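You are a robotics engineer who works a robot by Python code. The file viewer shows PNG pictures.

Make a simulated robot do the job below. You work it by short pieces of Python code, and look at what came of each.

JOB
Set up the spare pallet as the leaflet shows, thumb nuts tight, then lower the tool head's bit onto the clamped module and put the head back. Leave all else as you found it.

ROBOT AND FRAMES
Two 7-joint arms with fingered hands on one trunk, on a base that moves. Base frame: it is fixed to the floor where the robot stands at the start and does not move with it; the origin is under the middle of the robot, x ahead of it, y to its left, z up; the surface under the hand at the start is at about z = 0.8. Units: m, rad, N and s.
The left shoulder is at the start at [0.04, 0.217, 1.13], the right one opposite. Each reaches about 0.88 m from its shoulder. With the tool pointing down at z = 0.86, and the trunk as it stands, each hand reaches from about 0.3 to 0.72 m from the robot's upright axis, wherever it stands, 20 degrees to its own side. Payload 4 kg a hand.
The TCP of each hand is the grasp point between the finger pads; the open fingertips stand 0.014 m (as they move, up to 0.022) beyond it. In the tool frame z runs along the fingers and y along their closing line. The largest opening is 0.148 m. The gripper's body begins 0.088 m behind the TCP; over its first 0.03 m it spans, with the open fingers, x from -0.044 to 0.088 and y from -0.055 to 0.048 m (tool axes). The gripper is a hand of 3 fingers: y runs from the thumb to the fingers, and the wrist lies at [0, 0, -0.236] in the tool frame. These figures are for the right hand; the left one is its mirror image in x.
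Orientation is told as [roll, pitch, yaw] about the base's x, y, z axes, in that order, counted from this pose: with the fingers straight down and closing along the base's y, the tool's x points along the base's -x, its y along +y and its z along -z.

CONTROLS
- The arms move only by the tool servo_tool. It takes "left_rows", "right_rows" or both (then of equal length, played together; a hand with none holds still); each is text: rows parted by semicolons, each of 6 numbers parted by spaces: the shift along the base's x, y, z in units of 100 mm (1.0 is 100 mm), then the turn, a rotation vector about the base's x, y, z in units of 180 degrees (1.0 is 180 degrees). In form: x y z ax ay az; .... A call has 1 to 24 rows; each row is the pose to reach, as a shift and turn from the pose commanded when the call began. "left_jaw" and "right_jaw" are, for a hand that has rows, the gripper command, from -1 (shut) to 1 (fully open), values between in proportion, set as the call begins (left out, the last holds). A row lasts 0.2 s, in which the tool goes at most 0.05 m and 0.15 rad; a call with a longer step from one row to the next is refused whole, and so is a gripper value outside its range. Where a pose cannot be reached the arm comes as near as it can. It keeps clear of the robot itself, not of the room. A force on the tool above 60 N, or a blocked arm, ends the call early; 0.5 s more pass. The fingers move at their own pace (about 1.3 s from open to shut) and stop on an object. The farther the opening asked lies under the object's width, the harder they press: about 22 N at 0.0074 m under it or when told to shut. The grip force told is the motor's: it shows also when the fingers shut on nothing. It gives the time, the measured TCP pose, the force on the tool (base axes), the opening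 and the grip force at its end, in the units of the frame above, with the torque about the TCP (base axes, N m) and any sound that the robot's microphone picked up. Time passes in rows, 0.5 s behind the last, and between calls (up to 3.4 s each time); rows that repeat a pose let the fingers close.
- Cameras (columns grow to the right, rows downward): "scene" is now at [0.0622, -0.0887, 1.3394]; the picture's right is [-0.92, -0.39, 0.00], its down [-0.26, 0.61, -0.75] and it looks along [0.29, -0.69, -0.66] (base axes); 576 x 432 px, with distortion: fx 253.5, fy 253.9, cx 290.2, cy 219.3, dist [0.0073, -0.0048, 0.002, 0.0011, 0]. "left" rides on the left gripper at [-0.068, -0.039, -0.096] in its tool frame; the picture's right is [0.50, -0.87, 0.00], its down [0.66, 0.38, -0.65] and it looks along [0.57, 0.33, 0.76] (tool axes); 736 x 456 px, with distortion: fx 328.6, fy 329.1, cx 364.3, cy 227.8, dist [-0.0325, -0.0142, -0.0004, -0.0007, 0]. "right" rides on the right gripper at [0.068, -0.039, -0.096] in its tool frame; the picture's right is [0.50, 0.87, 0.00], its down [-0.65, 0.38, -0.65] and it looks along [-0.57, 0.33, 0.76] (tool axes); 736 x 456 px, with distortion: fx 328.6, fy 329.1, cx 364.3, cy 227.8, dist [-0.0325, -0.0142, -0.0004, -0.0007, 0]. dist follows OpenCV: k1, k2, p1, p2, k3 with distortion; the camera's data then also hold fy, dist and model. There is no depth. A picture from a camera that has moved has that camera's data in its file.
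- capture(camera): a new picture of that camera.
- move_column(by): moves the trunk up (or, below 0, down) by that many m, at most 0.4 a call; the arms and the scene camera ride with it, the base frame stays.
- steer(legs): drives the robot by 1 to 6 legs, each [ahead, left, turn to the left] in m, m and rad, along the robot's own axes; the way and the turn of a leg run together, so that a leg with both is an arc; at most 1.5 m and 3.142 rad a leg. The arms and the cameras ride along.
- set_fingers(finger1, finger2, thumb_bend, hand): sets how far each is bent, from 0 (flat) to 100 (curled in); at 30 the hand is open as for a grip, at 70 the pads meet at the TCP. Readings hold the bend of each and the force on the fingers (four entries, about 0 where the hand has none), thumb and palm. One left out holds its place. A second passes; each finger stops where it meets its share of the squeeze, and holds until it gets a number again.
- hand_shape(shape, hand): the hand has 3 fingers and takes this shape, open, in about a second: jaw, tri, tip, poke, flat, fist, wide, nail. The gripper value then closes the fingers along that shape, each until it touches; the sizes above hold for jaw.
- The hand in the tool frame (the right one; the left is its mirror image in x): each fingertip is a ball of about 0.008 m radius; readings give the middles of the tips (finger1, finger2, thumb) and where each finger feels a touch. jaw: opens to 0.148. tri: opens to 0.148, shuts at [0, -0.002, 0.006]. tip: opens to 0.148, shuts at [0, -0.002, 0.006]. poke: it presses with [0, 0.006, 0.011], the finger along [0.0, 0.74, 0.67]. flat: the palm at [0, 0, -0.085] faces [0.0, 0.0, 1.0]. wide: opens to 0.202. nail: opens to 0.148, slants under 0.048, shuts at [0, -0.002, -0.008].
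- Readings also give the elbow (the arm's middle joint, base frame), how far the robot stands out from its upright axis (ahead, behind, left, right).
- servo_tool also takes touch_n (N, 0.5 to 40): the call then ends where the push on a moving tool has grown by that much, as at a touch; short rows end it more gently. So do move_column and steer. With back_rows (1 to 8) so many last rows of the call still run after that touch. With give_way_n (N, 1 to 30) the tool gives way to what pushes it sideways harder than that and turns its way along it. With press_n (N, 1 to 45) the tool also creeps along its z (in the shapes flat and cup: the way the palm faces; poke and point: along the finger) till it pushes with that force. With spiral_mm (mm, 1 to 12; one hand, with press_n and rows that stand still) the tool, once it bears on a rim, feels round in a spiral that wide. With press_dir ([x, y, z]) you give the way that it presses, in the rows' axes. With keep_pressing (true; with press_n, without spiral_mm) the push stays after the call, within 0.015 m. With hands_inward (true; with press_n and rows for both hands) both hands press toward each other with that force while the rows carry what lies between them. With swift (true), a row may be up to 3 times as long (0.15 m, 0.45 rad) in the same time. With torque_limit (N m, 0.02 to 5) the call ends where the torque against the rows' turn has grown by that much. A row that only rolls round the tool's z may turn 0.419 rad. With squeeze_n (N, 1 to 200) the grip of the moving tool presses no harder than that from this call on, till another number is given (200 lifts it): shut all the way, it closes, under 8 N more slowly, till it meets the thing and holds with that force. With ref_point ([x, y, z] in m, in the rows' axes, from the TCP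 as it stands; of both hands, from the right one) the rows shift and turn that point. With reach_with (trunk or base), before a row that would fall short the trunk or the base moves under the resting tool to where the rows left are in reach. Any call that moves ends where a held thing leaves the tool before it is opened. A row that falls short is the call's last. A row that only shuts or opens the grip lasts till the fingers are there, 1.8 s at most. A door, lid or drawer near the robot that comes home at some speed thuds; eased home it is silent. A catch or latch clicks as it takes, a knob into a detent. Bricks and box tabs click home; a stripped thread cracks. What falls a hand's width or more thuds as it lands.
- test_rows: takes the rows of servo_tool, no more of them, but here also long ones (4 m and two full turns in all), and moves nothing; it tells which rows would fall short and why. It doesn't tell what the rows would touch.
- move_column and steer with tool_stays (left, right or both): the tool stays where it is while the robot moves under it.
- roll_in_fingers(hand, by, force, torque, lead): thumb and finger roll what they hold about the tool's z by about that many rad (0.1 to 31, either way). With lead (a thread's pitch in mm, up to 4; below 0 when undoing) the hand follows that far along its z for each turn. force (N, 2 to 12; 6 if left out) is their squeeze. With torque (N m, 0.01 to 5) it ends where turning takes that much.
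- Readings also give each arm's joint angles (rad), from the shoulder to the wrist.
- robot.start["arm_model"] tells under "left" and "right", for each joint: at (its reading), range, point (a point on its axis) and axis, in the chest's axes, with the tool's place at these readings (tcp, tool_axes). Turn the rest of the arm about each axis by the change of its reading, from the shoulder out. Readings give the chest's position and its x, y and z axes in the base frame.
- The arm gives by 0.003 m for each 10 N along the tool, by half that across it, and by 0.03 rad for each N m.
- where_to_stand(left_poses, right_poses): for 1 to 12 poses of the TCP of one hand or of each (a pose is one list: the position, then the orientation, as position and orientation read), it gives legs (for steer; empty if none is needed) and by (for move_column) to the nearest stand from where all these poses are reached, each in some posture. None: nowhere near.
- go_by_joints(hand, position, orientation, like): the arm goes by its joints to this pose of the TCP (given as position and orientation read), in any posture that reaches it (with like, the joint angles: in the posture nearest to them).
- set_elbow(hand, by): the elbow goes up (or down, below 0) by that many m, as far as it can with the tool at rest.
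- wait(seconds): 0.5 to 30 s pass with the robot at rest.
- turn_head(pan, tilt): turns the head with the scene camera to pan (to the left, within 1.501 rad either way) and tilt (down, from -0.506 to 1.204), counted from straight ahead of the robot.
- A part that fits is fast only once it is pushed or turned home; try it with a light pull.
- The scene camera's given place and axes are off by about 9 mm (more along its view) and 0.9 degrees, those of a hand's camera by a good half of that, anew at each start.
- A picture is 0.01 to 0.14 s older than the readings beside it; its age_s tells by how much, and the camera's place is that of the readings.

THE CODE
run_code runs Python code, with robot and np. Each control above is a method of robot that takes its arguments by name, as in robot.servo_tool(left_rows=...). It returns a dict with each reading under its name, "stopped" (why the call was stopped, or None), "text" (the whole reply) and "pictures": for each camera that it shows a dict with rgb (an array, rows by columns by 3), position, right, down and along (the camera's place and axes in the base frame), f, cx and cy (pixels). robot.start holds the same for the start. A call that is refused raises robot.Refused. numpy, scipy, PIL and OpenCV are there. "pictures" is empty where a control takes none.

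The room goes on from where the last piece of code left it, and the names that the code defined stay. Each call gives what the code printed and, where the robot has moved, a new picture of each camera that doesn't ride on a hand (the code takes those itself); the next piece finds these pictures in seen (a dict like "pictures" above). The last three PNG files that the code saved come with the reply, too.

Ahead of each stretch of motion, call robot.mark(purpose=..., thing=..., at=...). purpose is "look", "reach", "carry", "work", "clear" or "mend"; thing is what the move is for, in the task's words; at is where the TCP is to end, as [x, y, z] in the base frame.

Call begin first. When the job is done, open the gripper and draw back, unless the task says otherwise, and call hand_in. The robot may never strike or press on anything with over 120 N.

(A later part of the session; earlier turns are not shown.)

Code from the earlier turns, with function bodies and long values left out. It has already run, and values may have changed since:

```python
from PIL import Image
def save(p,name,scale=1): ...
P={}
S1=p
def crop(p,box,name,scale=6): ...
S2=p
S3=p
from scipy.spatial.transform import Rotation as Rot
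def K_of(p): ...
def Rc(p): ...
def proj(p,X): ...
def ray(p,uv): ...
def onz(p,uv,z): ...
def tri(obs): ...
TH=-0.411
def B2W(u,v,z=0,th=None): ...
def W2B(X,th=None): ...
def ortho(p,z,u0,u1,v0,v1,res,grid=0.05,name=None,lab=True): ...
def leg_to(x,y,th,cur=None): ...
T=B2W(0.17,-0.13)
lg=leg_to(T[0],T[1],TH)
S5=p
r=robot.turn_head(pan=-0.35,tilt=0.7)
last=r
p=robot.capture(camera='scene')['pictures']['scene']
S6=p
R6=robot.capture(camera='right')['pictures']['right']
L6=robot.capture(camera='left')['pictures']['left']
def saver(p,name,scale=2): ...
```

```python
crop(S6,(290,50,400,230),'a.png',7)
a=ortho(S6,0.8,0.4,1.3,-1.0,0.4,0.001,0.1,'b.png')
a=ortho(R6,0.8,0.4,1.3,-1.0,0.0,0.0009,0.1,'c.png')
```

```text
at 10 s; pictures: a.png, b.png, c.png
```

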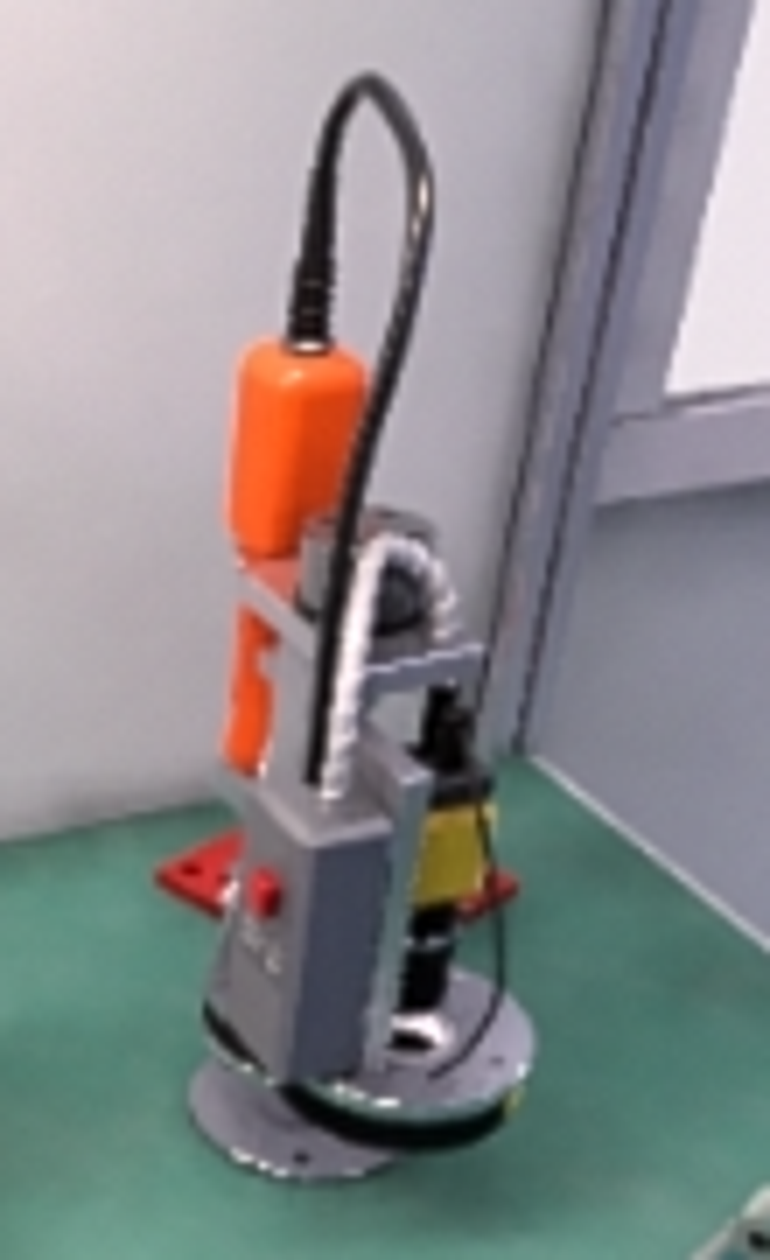

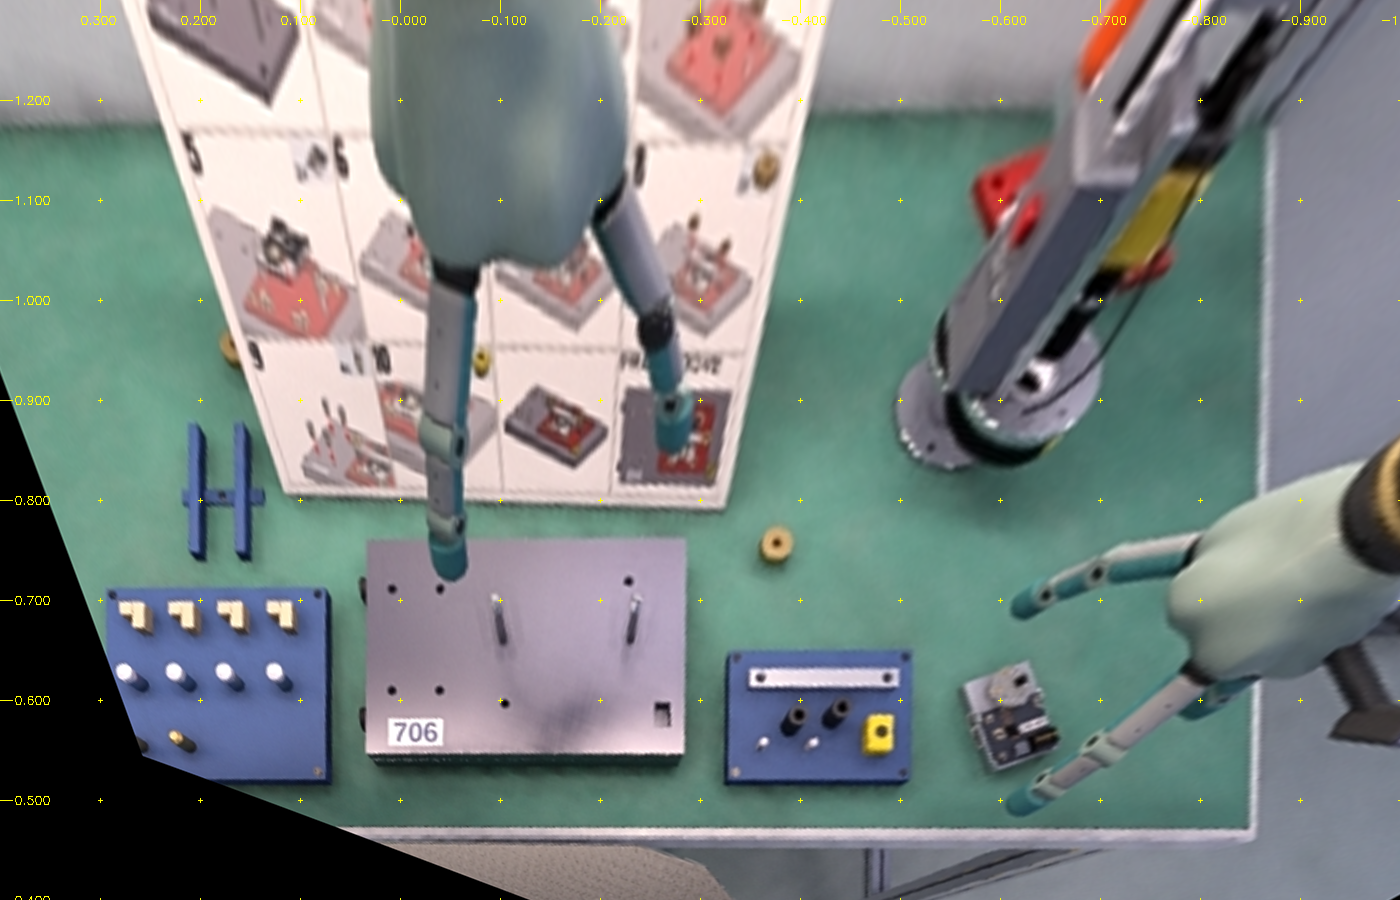

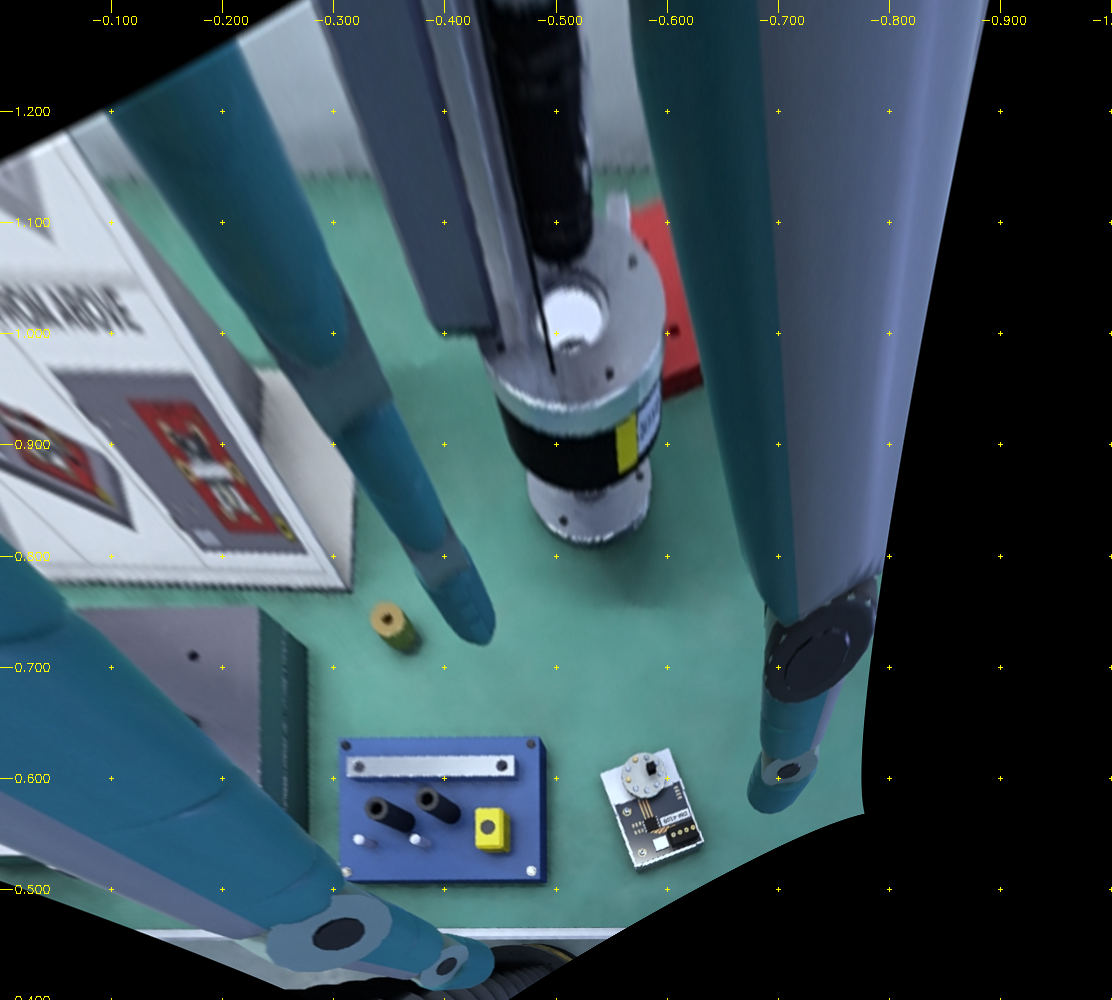

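```python
R0=np.diag([-1.,1,-1])
def rpy2R(o): return Rot.from_euler('xyz',o).as_matrix()@R0
def R2rpy(R): return Rot.from_matrix(R@R0).as_euler('xyz')
def Rz(a): return Rot.from_euler('z',a).as_matrix()
def rv(v): return Rot.from_rotvec(v).as_matrix()
def meas(h,r=None):
    r=r or last
    return np.array(r[h+'_position'],float),rpy2R(r[h+'_orientation'])
AM=robot.start['arm_model']
def fk_chest(h,q):
    m=AM[h]; T=np.eye(4); pts=[]; axs=[]
    for i in range(7):
        a=np.array(m['axis'][i],float); a/=np.linalg.norm(a); p=np.array(m['point'][i])
        pts.append(T[:3,:3]@p+T[:3,3]); axs.append(T[:3,:3]@a)
        Ri=rv(a*(q[i]-m['at'][i])); Ti=np.eye(4); Ti[:3,:3]=Ri; Ti[:3,3]=p-Ri@p
        T=T@Ti
    Rt=np.array(m['tool_axes'],float).T
    U,_,Vt=np.linalg.svd(Rt); Rt=U@Vt
    return T[:3,:3]@np.array(m['tcp'])+T[:3,3],T[:3,:3]@Rt,np.array(pts),np.array(axs)
def chest(r=None):
    r=r or last
    return np.array(r['chest position']),np.array(r['chest axes'],float).T
def fk(h,q,ch=None):
    c,Rch=ch or chest(); p,R,pts,axs=fk_chest(h,q)
    return c+Rch@p,Rch@R,pts@Rch.T+c,axs@Rch.T
def ik(h,p,R,q0,ch=None,it=100):
    q=np.array(q0,float); rg=np.array(AM[h]['range'])
    for k in range(it):
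        pp,RR,pts,axs=fk(h,q,ch)
        e=np.r_[p-pp,0.3*Rot.from_matrix(R@RR.T).as_rotvec()]
        if np.linalg.norm(e)<2e-4: break
        J=np.vstack([np.cross(axs,pp-pts).T,0.3*axs.T])
        dq=J.T@np.linalg.solve(J@J.T+1e-4*np.eye(6),e)
        n=np.abs(dq).max()
        if n>0.2: dq*=0.2/n
        q=np.clip(q+dq,rg[:,0],rg[:,1])
    return q,np.linalg.norm(e)
for h in ['left','right']:
    print(fk(h,last[h+'_joint angles'])[:2],meas(h))
def Rb(yaw=0,pitch=0,roll=0):
    "tool pointing down, yaw in the bench frame; pitch>0 tips the fingers away from the robot, roll>0 tips them to the left"
    return Rz(TH)@Rot.from_euler('y',-pitch).as_matrix()@Rot.from_euler('x',roll).as_matrix()@Rz(yaw)@R0
def path(p0,Ra,wps,vmax=0.04,wmax=0.14):
    "wps: list of (p,R); straight pieces"
    out=[]; pc,Rcur=p0,Ra
    for p,R in wps:
        w=Rot.from_matrix(R@Rcur.T).as_rotvec()
        ww=wmax
        if np.linalg.norm(w)>1e-6 and abs(np.dot(w/np.linalg.norm(w),R[:,2]))>0.9995 and wmax>=0.14: ww=0.3
        n=max(1,int(np.ceil(max(np.linalg.norm(p-pc)/vmax,np.linalg.norm(w)/ww)-1e-9)))
        for i in range(1,n+1): out.append((pc+(p-pc)*i/n,rv(w*i/n)@Rcur))
        pc,Rcur=p,R
    return out
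def rows_of(p0,Ra,poses):
    s=[]; prev=np.zeros(3)
    for p,R in poses:
        w=Rot.from_matrix(R@Ra.T).as_rotvec()
        n=np.linalg.norm(w)
        if n>1e-6:
            alt=w*(n-2*np.pi)/n
            if np.linalg.norm(alt-prev)<np.linalg.norm(w-prev): w=alt
        prev=w
        s.append(' '.join('%.5f'%x for x in np.r_[(p-p0)*10,w/np.pi]))
    return '; '.join(s)
def test(h,wps):
    p0,Ra=meas(h)
    r=robot.test_rows(**{h+'_rows':rows_of(p0,Ra,wps)})
    return r['text']
for h in ['left','right']:
  sg=1 if h=='right' else -1
  for pos in [(0.55,-0.13+sg*-0.35,0.85),(0.62,-0.13,0.86),(0.68,-0.13+sg*0.1,0.86)]:
    out=[]
    q=np.array(last[h+'_joint angles'])
    q,e=ik(h,B2W(*pos),Rb(0),q)
    out.append((np.round(q,2),round(e,4)))
    print(h,pos,out)
```

```text
(array([ 0.5119, -0.3768,  1.0205]), array([[-0.9142,  0.4051,  0.0006],
       [ 0.4051,  0.9142, -0.0014],
       [-0.0011, -0.0011, -1.    ]])) (array([ 0.5147, -0.3808,  1.0188]), array([[-0.9143,  0.405 , -0.0028],
       [ 0.405 ,  0.9143,  0.0034],
       [ 0.004 ,  0.002 , -1.    ]]))
(array([ 0.257 , -0.7062,  0.9256]), array([[-0.9138,  0.4061,  0.0025],
       [ 0.4061,  0.9138,  0.0013],
       [-0.0017,  0.0022, -1.    ]])) (array([ 0.2589, -0.7103,  0.9238]), array([[-0.9135,  0.4069, -0.001 ],
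       [ 0.4068,  0.9135,  0.0026],
       [ 0.002 ,  0.002 , -1.    ]]))
left (0.55, 0.21999999999999997, 0.85) [(array([ 1.49,  1.24, -1.63,  2.16, -2.22,  1.78, -1.19]), np.float64(0.0))]
left (0.62, -0.13, 0.86) [(array([ 1.49,  0.25, -1.58,  1.75, -2.26,  1.9 , -0.67]), np.float64(0.0))]
left (0.68, -0.23, 0.86) [(array([ 1.51, -0.07, -1.59,  1.2 , -2.21,  1.86, -0.87]), np.float64(0.0))]
right (0.55, -0.48, 0.85) [(array([-0.87,  2.16,  0.44,  2.14, -1.81,  1.11,  2.19]), np.float64(0.0))]
right (0.62, -0.13, 0.86) [(array([-1.15,  2.57,  1.12,  1.88, -1.78,  1.29,  2.77]), np.float64(0.2019))]
right (0.68, -0.03, 0.86) [(array([-1.15,  2.57,  1.17,  1.65, -1.72,  1.31,  2.72]), np.float64(0.3346))]
at 10 s; pictures: none, as the robot has not moved
```

```python
LF={}
for n,ob in dict(tl=[(S1,(221,129.3)),(S6,(74.5,158))],tr=[(S1,(355,124.3)),(S6,(261,133)),(P['scene'],(165,109))],
  bl=[(S1,(229.7,226.2)),(S6,(116,283)),(P['scene'],(56,270))],br=[(S1,(356,218)),(S6,(281,243)),(R6,(425.5,352))],
  cabletop=[(S1,(434,71)),(S6,(343,61)),(P['scene'],(220,42))],
  orangetop=[(S1,(420,103)),(S6,(334.5,99)),(P['scene'],(220.5,75.5))]).items():
    X,e=tri(ob); LF[n]=X; print(n,W2B(X),e)
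CAM={'right':dict(pos=np.array([0.068,-0.039,-0.096])),'left':dict(pos=np.array([-0.068,-0.039,-0.096]))}
for h,pp in (('right',R6),('left',L6)):
    p,R=meas(h)
    CAM[h]['pos']=R.T@(pp['position']-p); CAM[h]['R']=Rc(pp)@R
    print(h,CAM[h])
def vcam(h,p,R):
    q=dict(R6); M=CAM[h]['R']@R.T
    q.update(position=p+R@CAM[h]['pos'],right=M[0],down=M[1],along=M[2]); return q
for pos,yaw,pit in [((0.68,-0.08,1.04),3.4,0.25),((0.66,-0.08,1.06),3.4,0.15),((0.66,-0.08,1.08),3.4,0.0),((0.70,-0.08,1.05),3.5,0.3)]:
    c=vcam('left',B2W(*pos),Rb(yaw,pit))
    print(pos,W2B(c['position']),np.round(proj(c,[LF[k] for k in ('tl','tr','bl','br')])).tolist())
```

```text
tl [0.9201 0.0947 1.0921] [array([0.4, 1. ]), array([-1.1, -1.3])]
tr [ 0.879  -0.3107  1.102 ] [array([-0.5,  1.1]), array([-0.5, -0. ]), array([ 0.4, -1.3])]
bl [0.7807 0.1004 0.8262] [array([0.1, 0.7]), array([ 0.1, -0.1]), array([-0.5, -0.7])]
br [ 0.7694 -0.3212  0.8157] [array([-0.6,  2.6]), array([0.9, 1.4]), array([-3.4,  9.9])]
cabletop [ 0.8494 -0.4997  1.246 ] [array([-0.3,  0.7]), array([-0.2,  0.2]), array([ 0.1, -1. ])]
orangetop [ 0.8812 -0.5056  1.1584] [array([-0.6,  0.4]), array([-0.7,  0.8]), array([ 0.8, -1.2])]
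right {'pos': array([ 0.0674, -0.0393, -0.0962]), 'R': array([[ 0.5002,  0.8659, -0.    ],
       [-0.6541,  0.3778, -0.6553],
       [-0.5674,  0.3278,  0.7554]])}
left {'pos': array([-0.0662, -0.0393, -0.0958]), 'R': array([[ 0.4998, -0.8661,  0.0005],
       [ 0.657 ,  0.3787, -0.6519],
       [ 0.5644,  0.3262,  0.7583]])}
(0.68, -0.08, 1.04) [ 0.5845 -0.0589  1.1145] [[647.0, 393.0], [177.0, 451.0], [564.0, 57.0], [165.0, 148.0]]
(0.66, -0.08, 1.06) [ 0.5724 -0.0589  1.1437] [[642.0, 403.0], [187.0, 453.0], [552.0, 92.0], [192.0, 170.0]]
(0.66, -0.08, 1.08) [ 0.5859 -0.0589  1.1758] [[655.0, 425.0], [179.0, 468.0], [548.0, 123.0], [210.0, 191.0]]
(0.7, -0.08, 1.05) [ 0.5993 -0.0664  1.1192] [[611.0, 376.0], [133.0, 417.0], [560.0, 38.0], [134.0, 97.0]]
at 10 s; pictures: none, as the robot has not moved
```

```python
rc=robot.capture(camera='left'); print([k for k in rc.keys()])
p0,Ra=meas('left')
q=np.array(last['left_joint angles'])
wps=[]
for s in np.linspace(0,1,8)[1:]:
    pos=W2B(p0)*(1-s)+np.array([0.73,-0.2,1.01])*s
    wps.append((B2W(*pos),Rb(3.5*s,0.5*s)))
for p,R in wps+[(B2W(0.73,-0.02,1.01),Rb(3.6,0.5))]:
    q,e=ik('left',p,R,q); print(np.round(q,2),round(e,4),W2B(fk('left',q)[2][3]))
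print(test('left',wps+[(B2W(0.73,-0.02,1.01),Rb(3.6,0.5))]))
for p,R in [wps[-1],(B2W(0.73,-0.02,1.01),Rb(3.6,0.5))]:
    c=vcam('left',p,R); print(W2B(c['position']),np.round(proj(c,[LF[k] for k in ('tl','tr','bl','br')])).tolist())
```

```text
['stopped', 'text', 'taken', 'pictures']
[ 1.76  0.17 -1.43  1.62 -2.19  2.14 -0.33] 0.0002 [0.571  0.1185 1.2018]
[ 1.72  0.15 -1.38  1.61 -2.33  2.19  0.13] 0.0001 [0.5739 0.1093 1.1895]
[ 1.68  0.12 -1.34  1.6  -2.48  2.26  0.59] 0.0001 [0.5765 0.0994 1.1751]
[ 1.63  0.09 -1.28  1.59 -2.66  2.33  1.02] 0.0001 [0.5784 0.0887 1.1587]
[ 1.58  0.05 -1.23  1.58 -2.85  2.4   1.44] 0.0 [0.5792 0.077  1.1405]
[ 1.58  0.04 -1.26  1.57 -2.86  2.32  1.99] 0.0001 [0.579  0.0719 1.1415]
[ 1.59  0.03 -1.31  1.56 -2.86  2.24  2.55] 0.0002 [0.5786 0.0673 1.1447]
[ 1.53  0.5  -1.22  1.91 -2.8   2.24  2.51] 0.0 [0.5489 0.2353 1.1256]
every row is in reach
left fingertips at the last pose, as now bent (base frame): [[0.599, -0.356, 0.984], [0.727, -0.343, 1.045], [0.663, -0.229, 0.989]]
[ 0.6175 -0.1864  1.0578] [[754.0, 350.0], [255.0, 425.0], [728.0, -19.0], [193.0, 21.0]]
[ 0.6167 -0.014   1.0573] [[518.0, 390.0], [21.0, 410.0], [525.0, 1.0], [-1.0, 39.0]]
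at 10 s; pictures: scene
```

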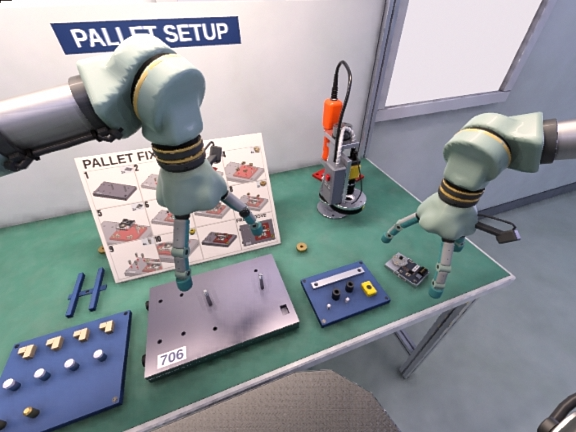

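```python
CMD={h:meas(h) for h in ('left','right')}
LOG=[]
def brief(r,h):
    p,R=meas(h,r); Rl=Rz(-TH)@R@R0; e=Rot.from_matrix(Rl).as_euler('xyz')
    s='%s B=%s rpy=%s F=%s M=%s w=%.4f g=%.1f ff=%s q=%s'%(h,np.round(W2B(p),4),np.round(e,3),np.round(W2B(r[h+'_force']),1),np.round(W2B(r[h+'_moment']),2),r[h+'_gripper_width'],r[h+'_grip_force'],r[h+'_finger forces'],np.round(r[h+'_joint angles'],2))
    return s
STD=('clock','left_','right_','trunk travel','robot x','stands out','chest ','head pan')
def extra(r): return ' | '.join(l for l in r['text'].split('\n') if not l.startswith(STD))
def servo(left=None,right=None,show=True,**kw):
    "left/right: lists of (p,R) rows"
    global last
    P_={'left':left,'right':right}; P_={h:list(v) for h,v in P_.items() if v}
    n=max(len(v) for v in P_.values())
    for h in P_: P_[h]+= [P_[h][-1]]*(n-len(P_[h]))
    i=0
    while i<n:
        m=int(np.ceil((n-i)/np.ceil((n-i)/24)))
        a={h+'_rows':rows_of(*CMD[h],v[i:i+m]) for h,v in P_.items()}
        r=robot.servo_tool(**a,**kw); last=r; LOG.append(r)
        for h,v in P_.items():
            CMD[h]=v[i+m-1]
            if r['stopped'] or 'press_n' in kw or 'give_way_n' in kw: CMD[h]=meas(h)
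        i+=m
        if r['stopped']: break
    if show:
        for h in P_: print(brief(r,h))
        print('  t=%.1f stopped=%s %s'%(r['clock'],r['stopped'],extra(r)))
    return r
def go(h,wps,vmax=0.04,wmax=0.14,**kw):
    return servo(**{h:path(*CMD[h],wps,vmax,wmax)},**kw)
SHOTS={}
def shot(c,name=None):
    p=robot.capture(camera=c)['pictures'][c]; p['cam']=c
    if c!='scene': p['cmd']=CMD[c]; p['meas']=meas(c)
    if name: SHOTS[name]=p
    return p
SHOTS.update(S0=P['scene'],S1=S1,S2=S2,S5=S5,S6=S6,R0=P['right'],R6=R6,L6=L6)
for k,v in SHOTS.items(): v['cam']={'S':'scene','R':'right','L':'left'}[k[0]]
p0,Ra=CMD['left']
rows=[]
N=26
for s in np.linspace(0,1,N+1)[1:]:
    pos=W2B(p0)*(1-s)+np.array([0.73,-0.2,1.01])*s
    rows.append((B2W(*pos),Rb(3.5*s,0.5*s)))
robot.mark(purpose="look", thing="leaflet", at=list(map(float,rows[-1][0])))
r=servo(left=rows)
p=shot('left','L7'); saver(p,'l.png',2)
```

```text
left B=[ 0.728  -0.1996  1.0123] rpy=[ 0.187  0.461 -2.737] F=[-0.7  0.3  0.9] M=[ 0.02  0.02 -0.01] w=0.1478 g=0.2 ff=[0.0, 0.0, 0.0, 0.1, 0.0, 0.1] q=[ 1.7   0.06 -1.45  1.58 -2.63  2.06  2.73]
  t=17.3 stopped=None left joints allow a turn about the tool's z of: [6.109, -0.349]
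at 17 s; pictures: scene, l.png
```

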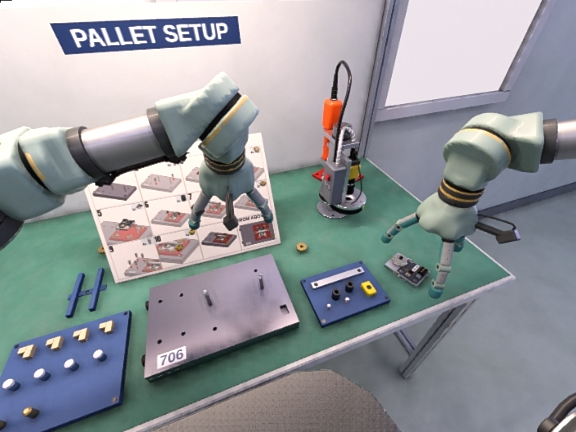

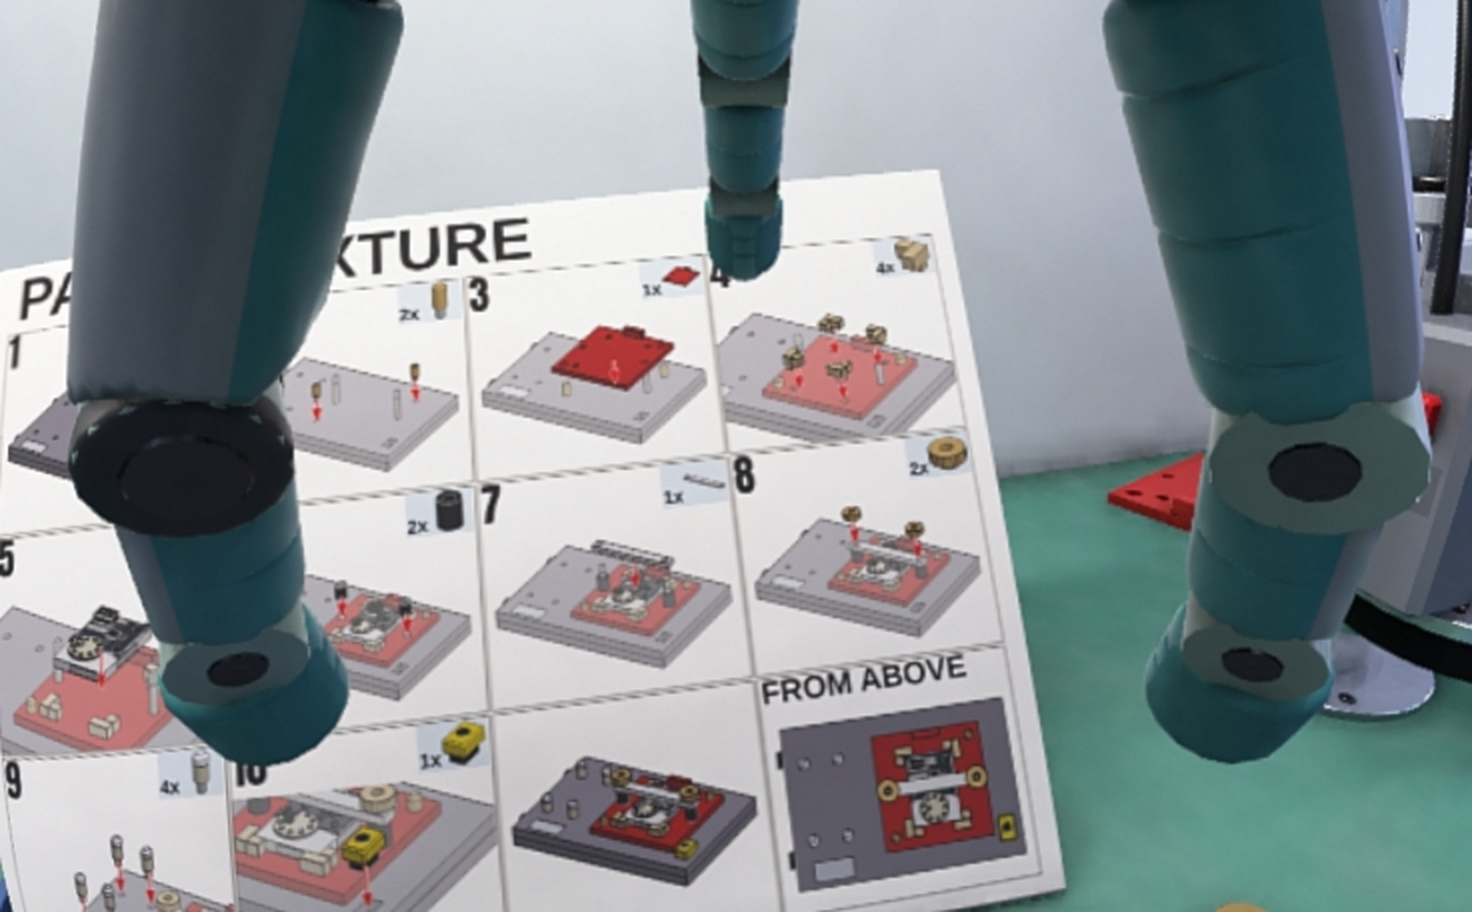

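```python
def cropr(p,box,name,scale=6):
    "box in the 180-degree-turned picture"
    crop(np.ascontiguousarray(p['rgb'][::-1,::-1]),box,name,scale)
cropr(SHOTS['L7'],(375,320,535,456),'a.png',9)
cropr(SHOTS['L7'],(235,110,490,230),'b.png',6)
cropr(SHOTS['L7'],(110,340,390,456),'c.png',5.5)
```

```text
at 17 s; pictures: a.png, b.png, c.png
```

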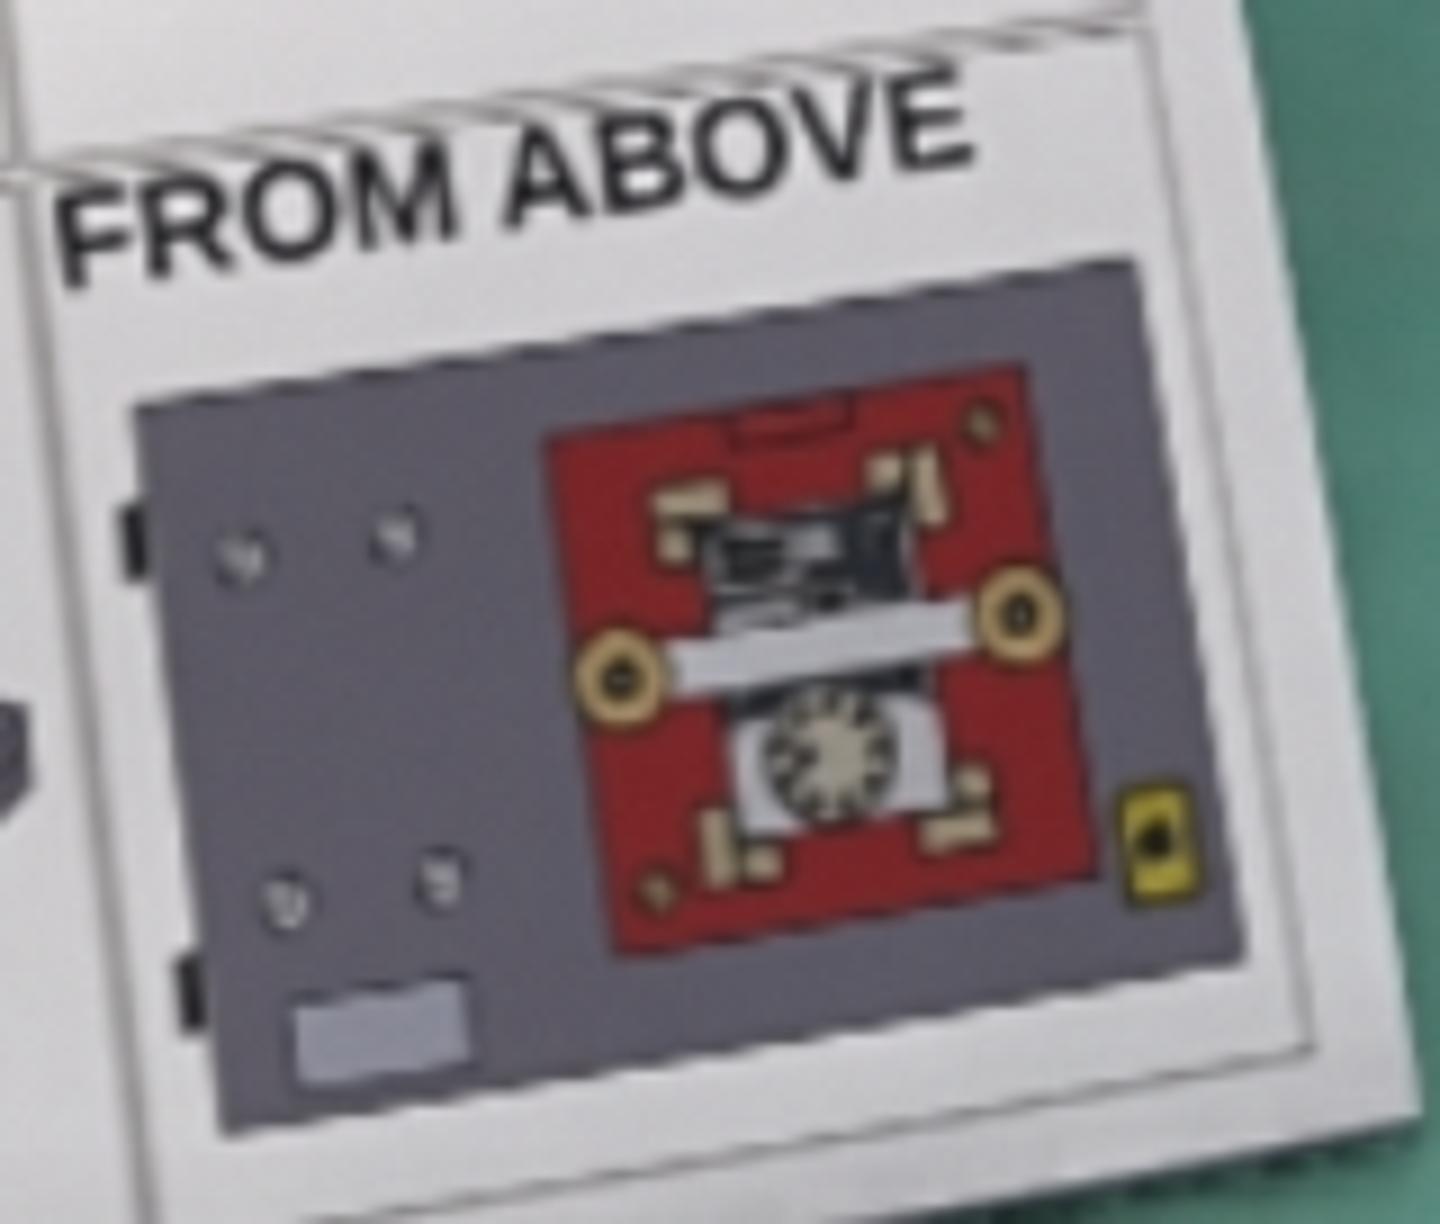

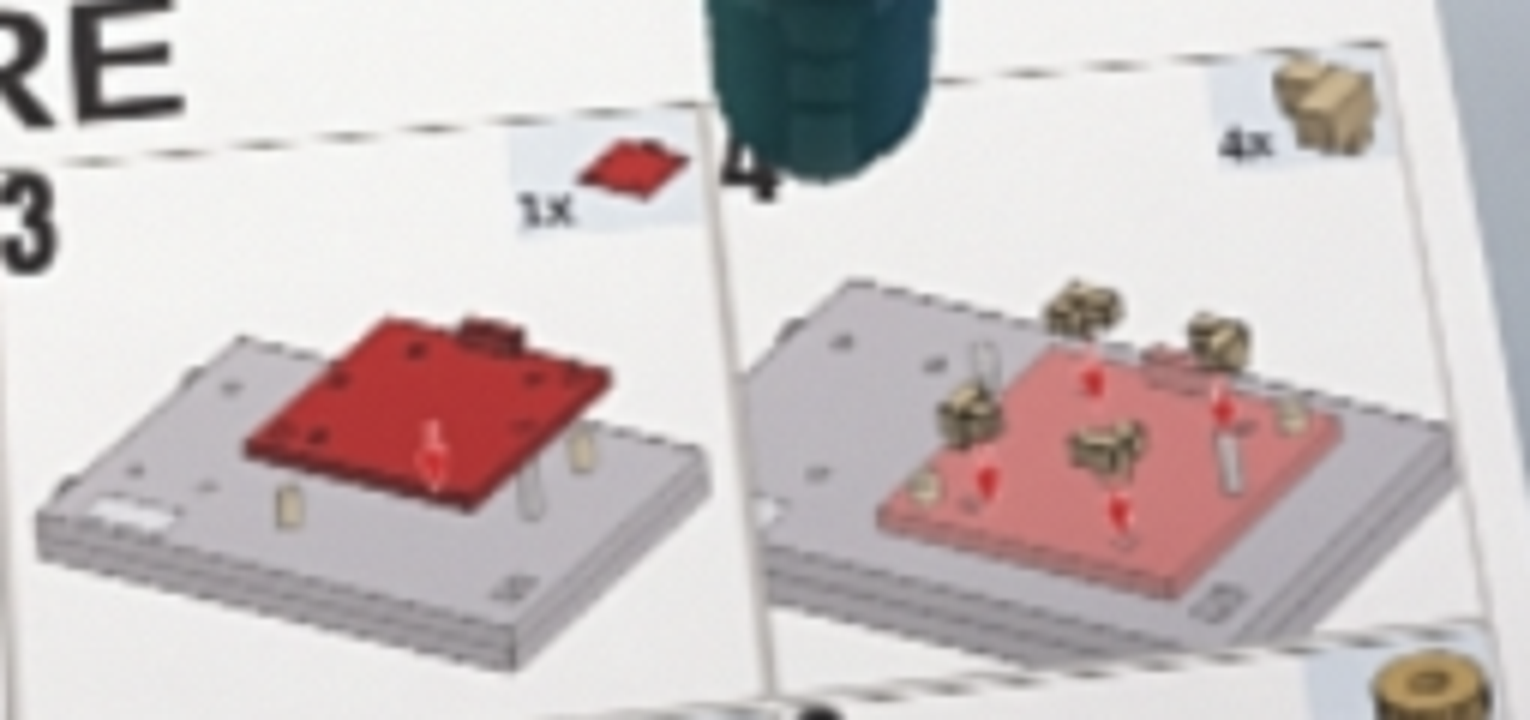

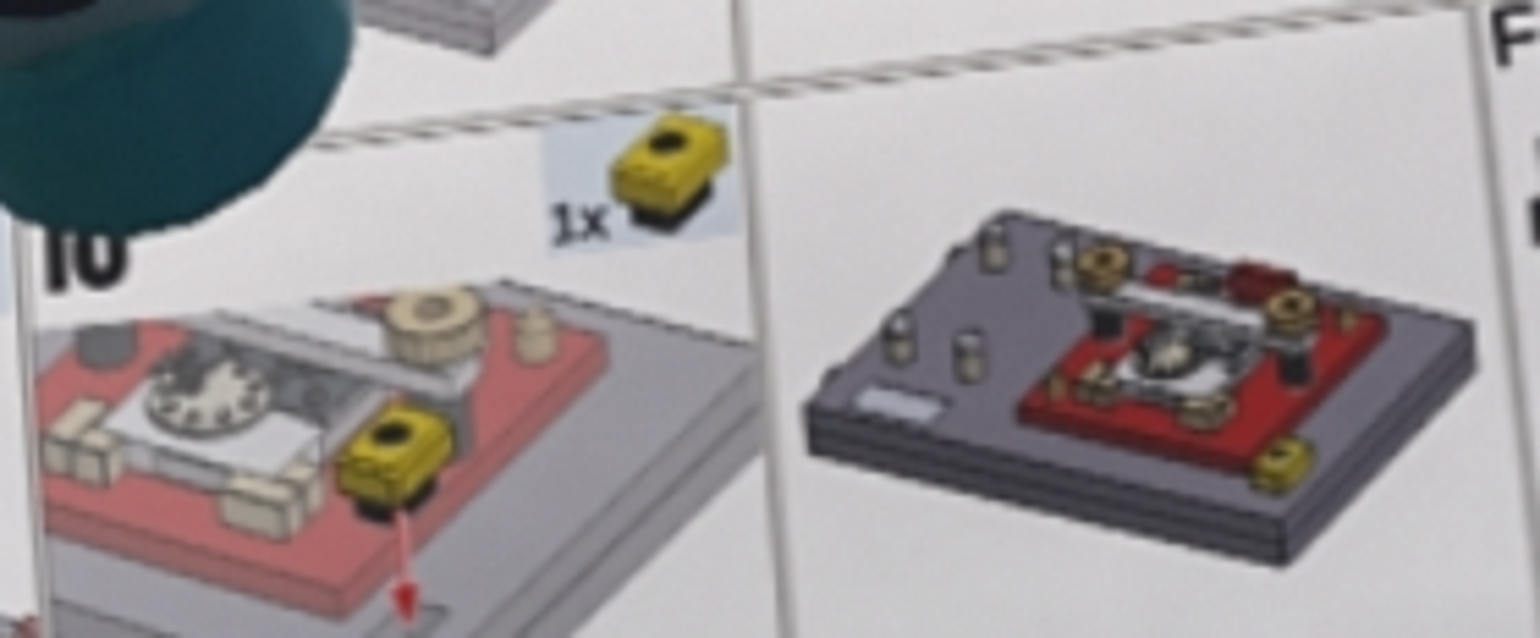

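```python
robot.mark(purpose="reach", thing="first brass locating pin", at=list(map(float,B2W(0.555,0.22,0.83))))
r=go('left',[(B2W(0.69,0.0,0.98),Rb(3.5,0.35))])
p=shot('left','L8'); saver(p,'l.png',2)
p=shot('scene','S8')
```

```text
left B=[0.688  0.0002 0.982 ] rpy=[ 0.127  0.323 -2.764] F=[0.1 0.3 1. ] M=[ 0.03  0.   -0.02] w=0.1478 g=0.0 ff=[0.0, 0.0, 0.1, 0.0, 0.1, 0.1] q=[ 1.63  0.6  -1.39  1.99 -2.48  2.07  2.59]
  t=19.3 stopped=None left joints allow a turn about the tool's z of: [5.934, -0.698]
at 19 s; pictures: scene, l.png
```

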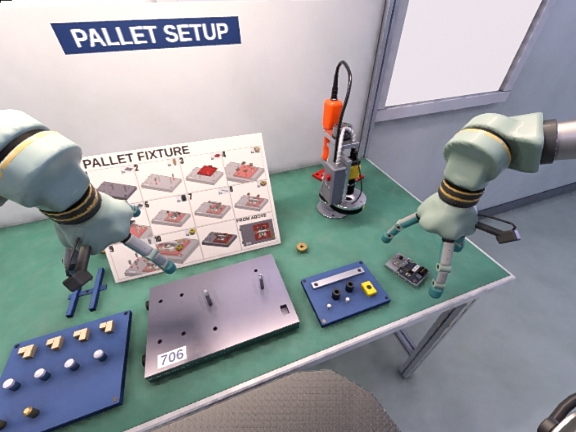

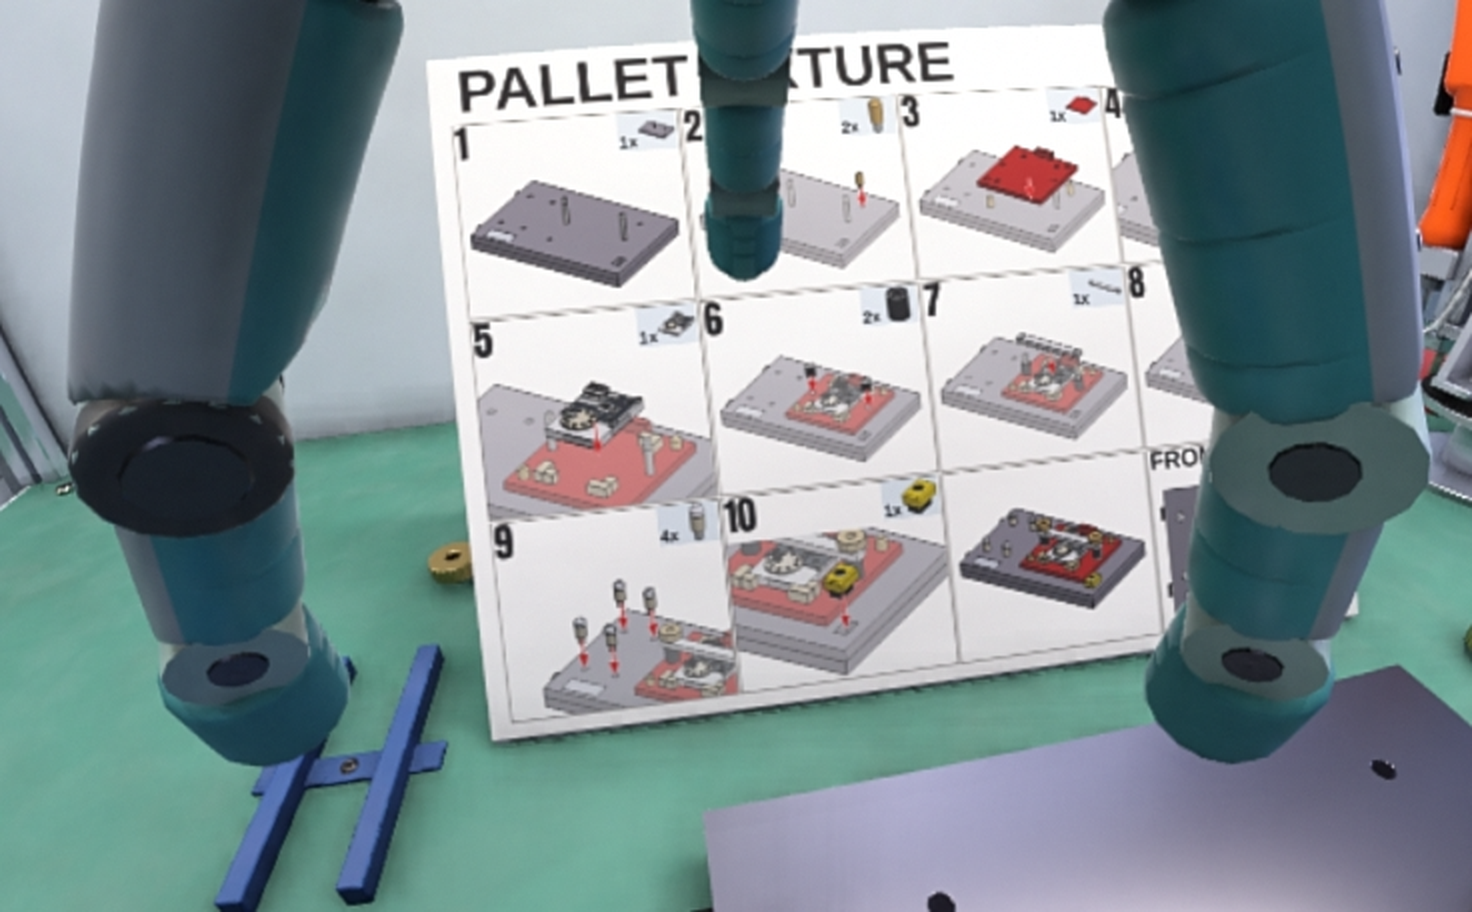

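```python
r=go('left',[(B2W(0.56,0.20,0.93),Rb(3.14,0.0))])
p=shot('left','L9'); saver(p,'l.png',2)
p=shot('scene','S9')
crop(p,(0,240,310,432),'a.png',4.5)
print(CMD['left'][0],p['position'])
```

```text
left B=[0.5568 0.2014 0.9338] rpy=[ 0.    -0.002 -3.141] F=[ 0.1 -0.1  1.6] M=[0.02 0.04 0.02] w=0.1478 g=0.1 ff=[0.1, 0.0, 0.1, 0.0, 0.0, 0.1] q=[ 1.6   1.2  -1.46  2.17 -2.18  2.07  1.85]
  t=22.1 stopped=None left joints allow a turn about the tool's z of: [4.887, -1.222]
[ 0.5933 -0.0404  0.93  ] [ 0.1956 -0.2621  1.3412]
at 22 s; pictures: scene, l.png, a.png
```

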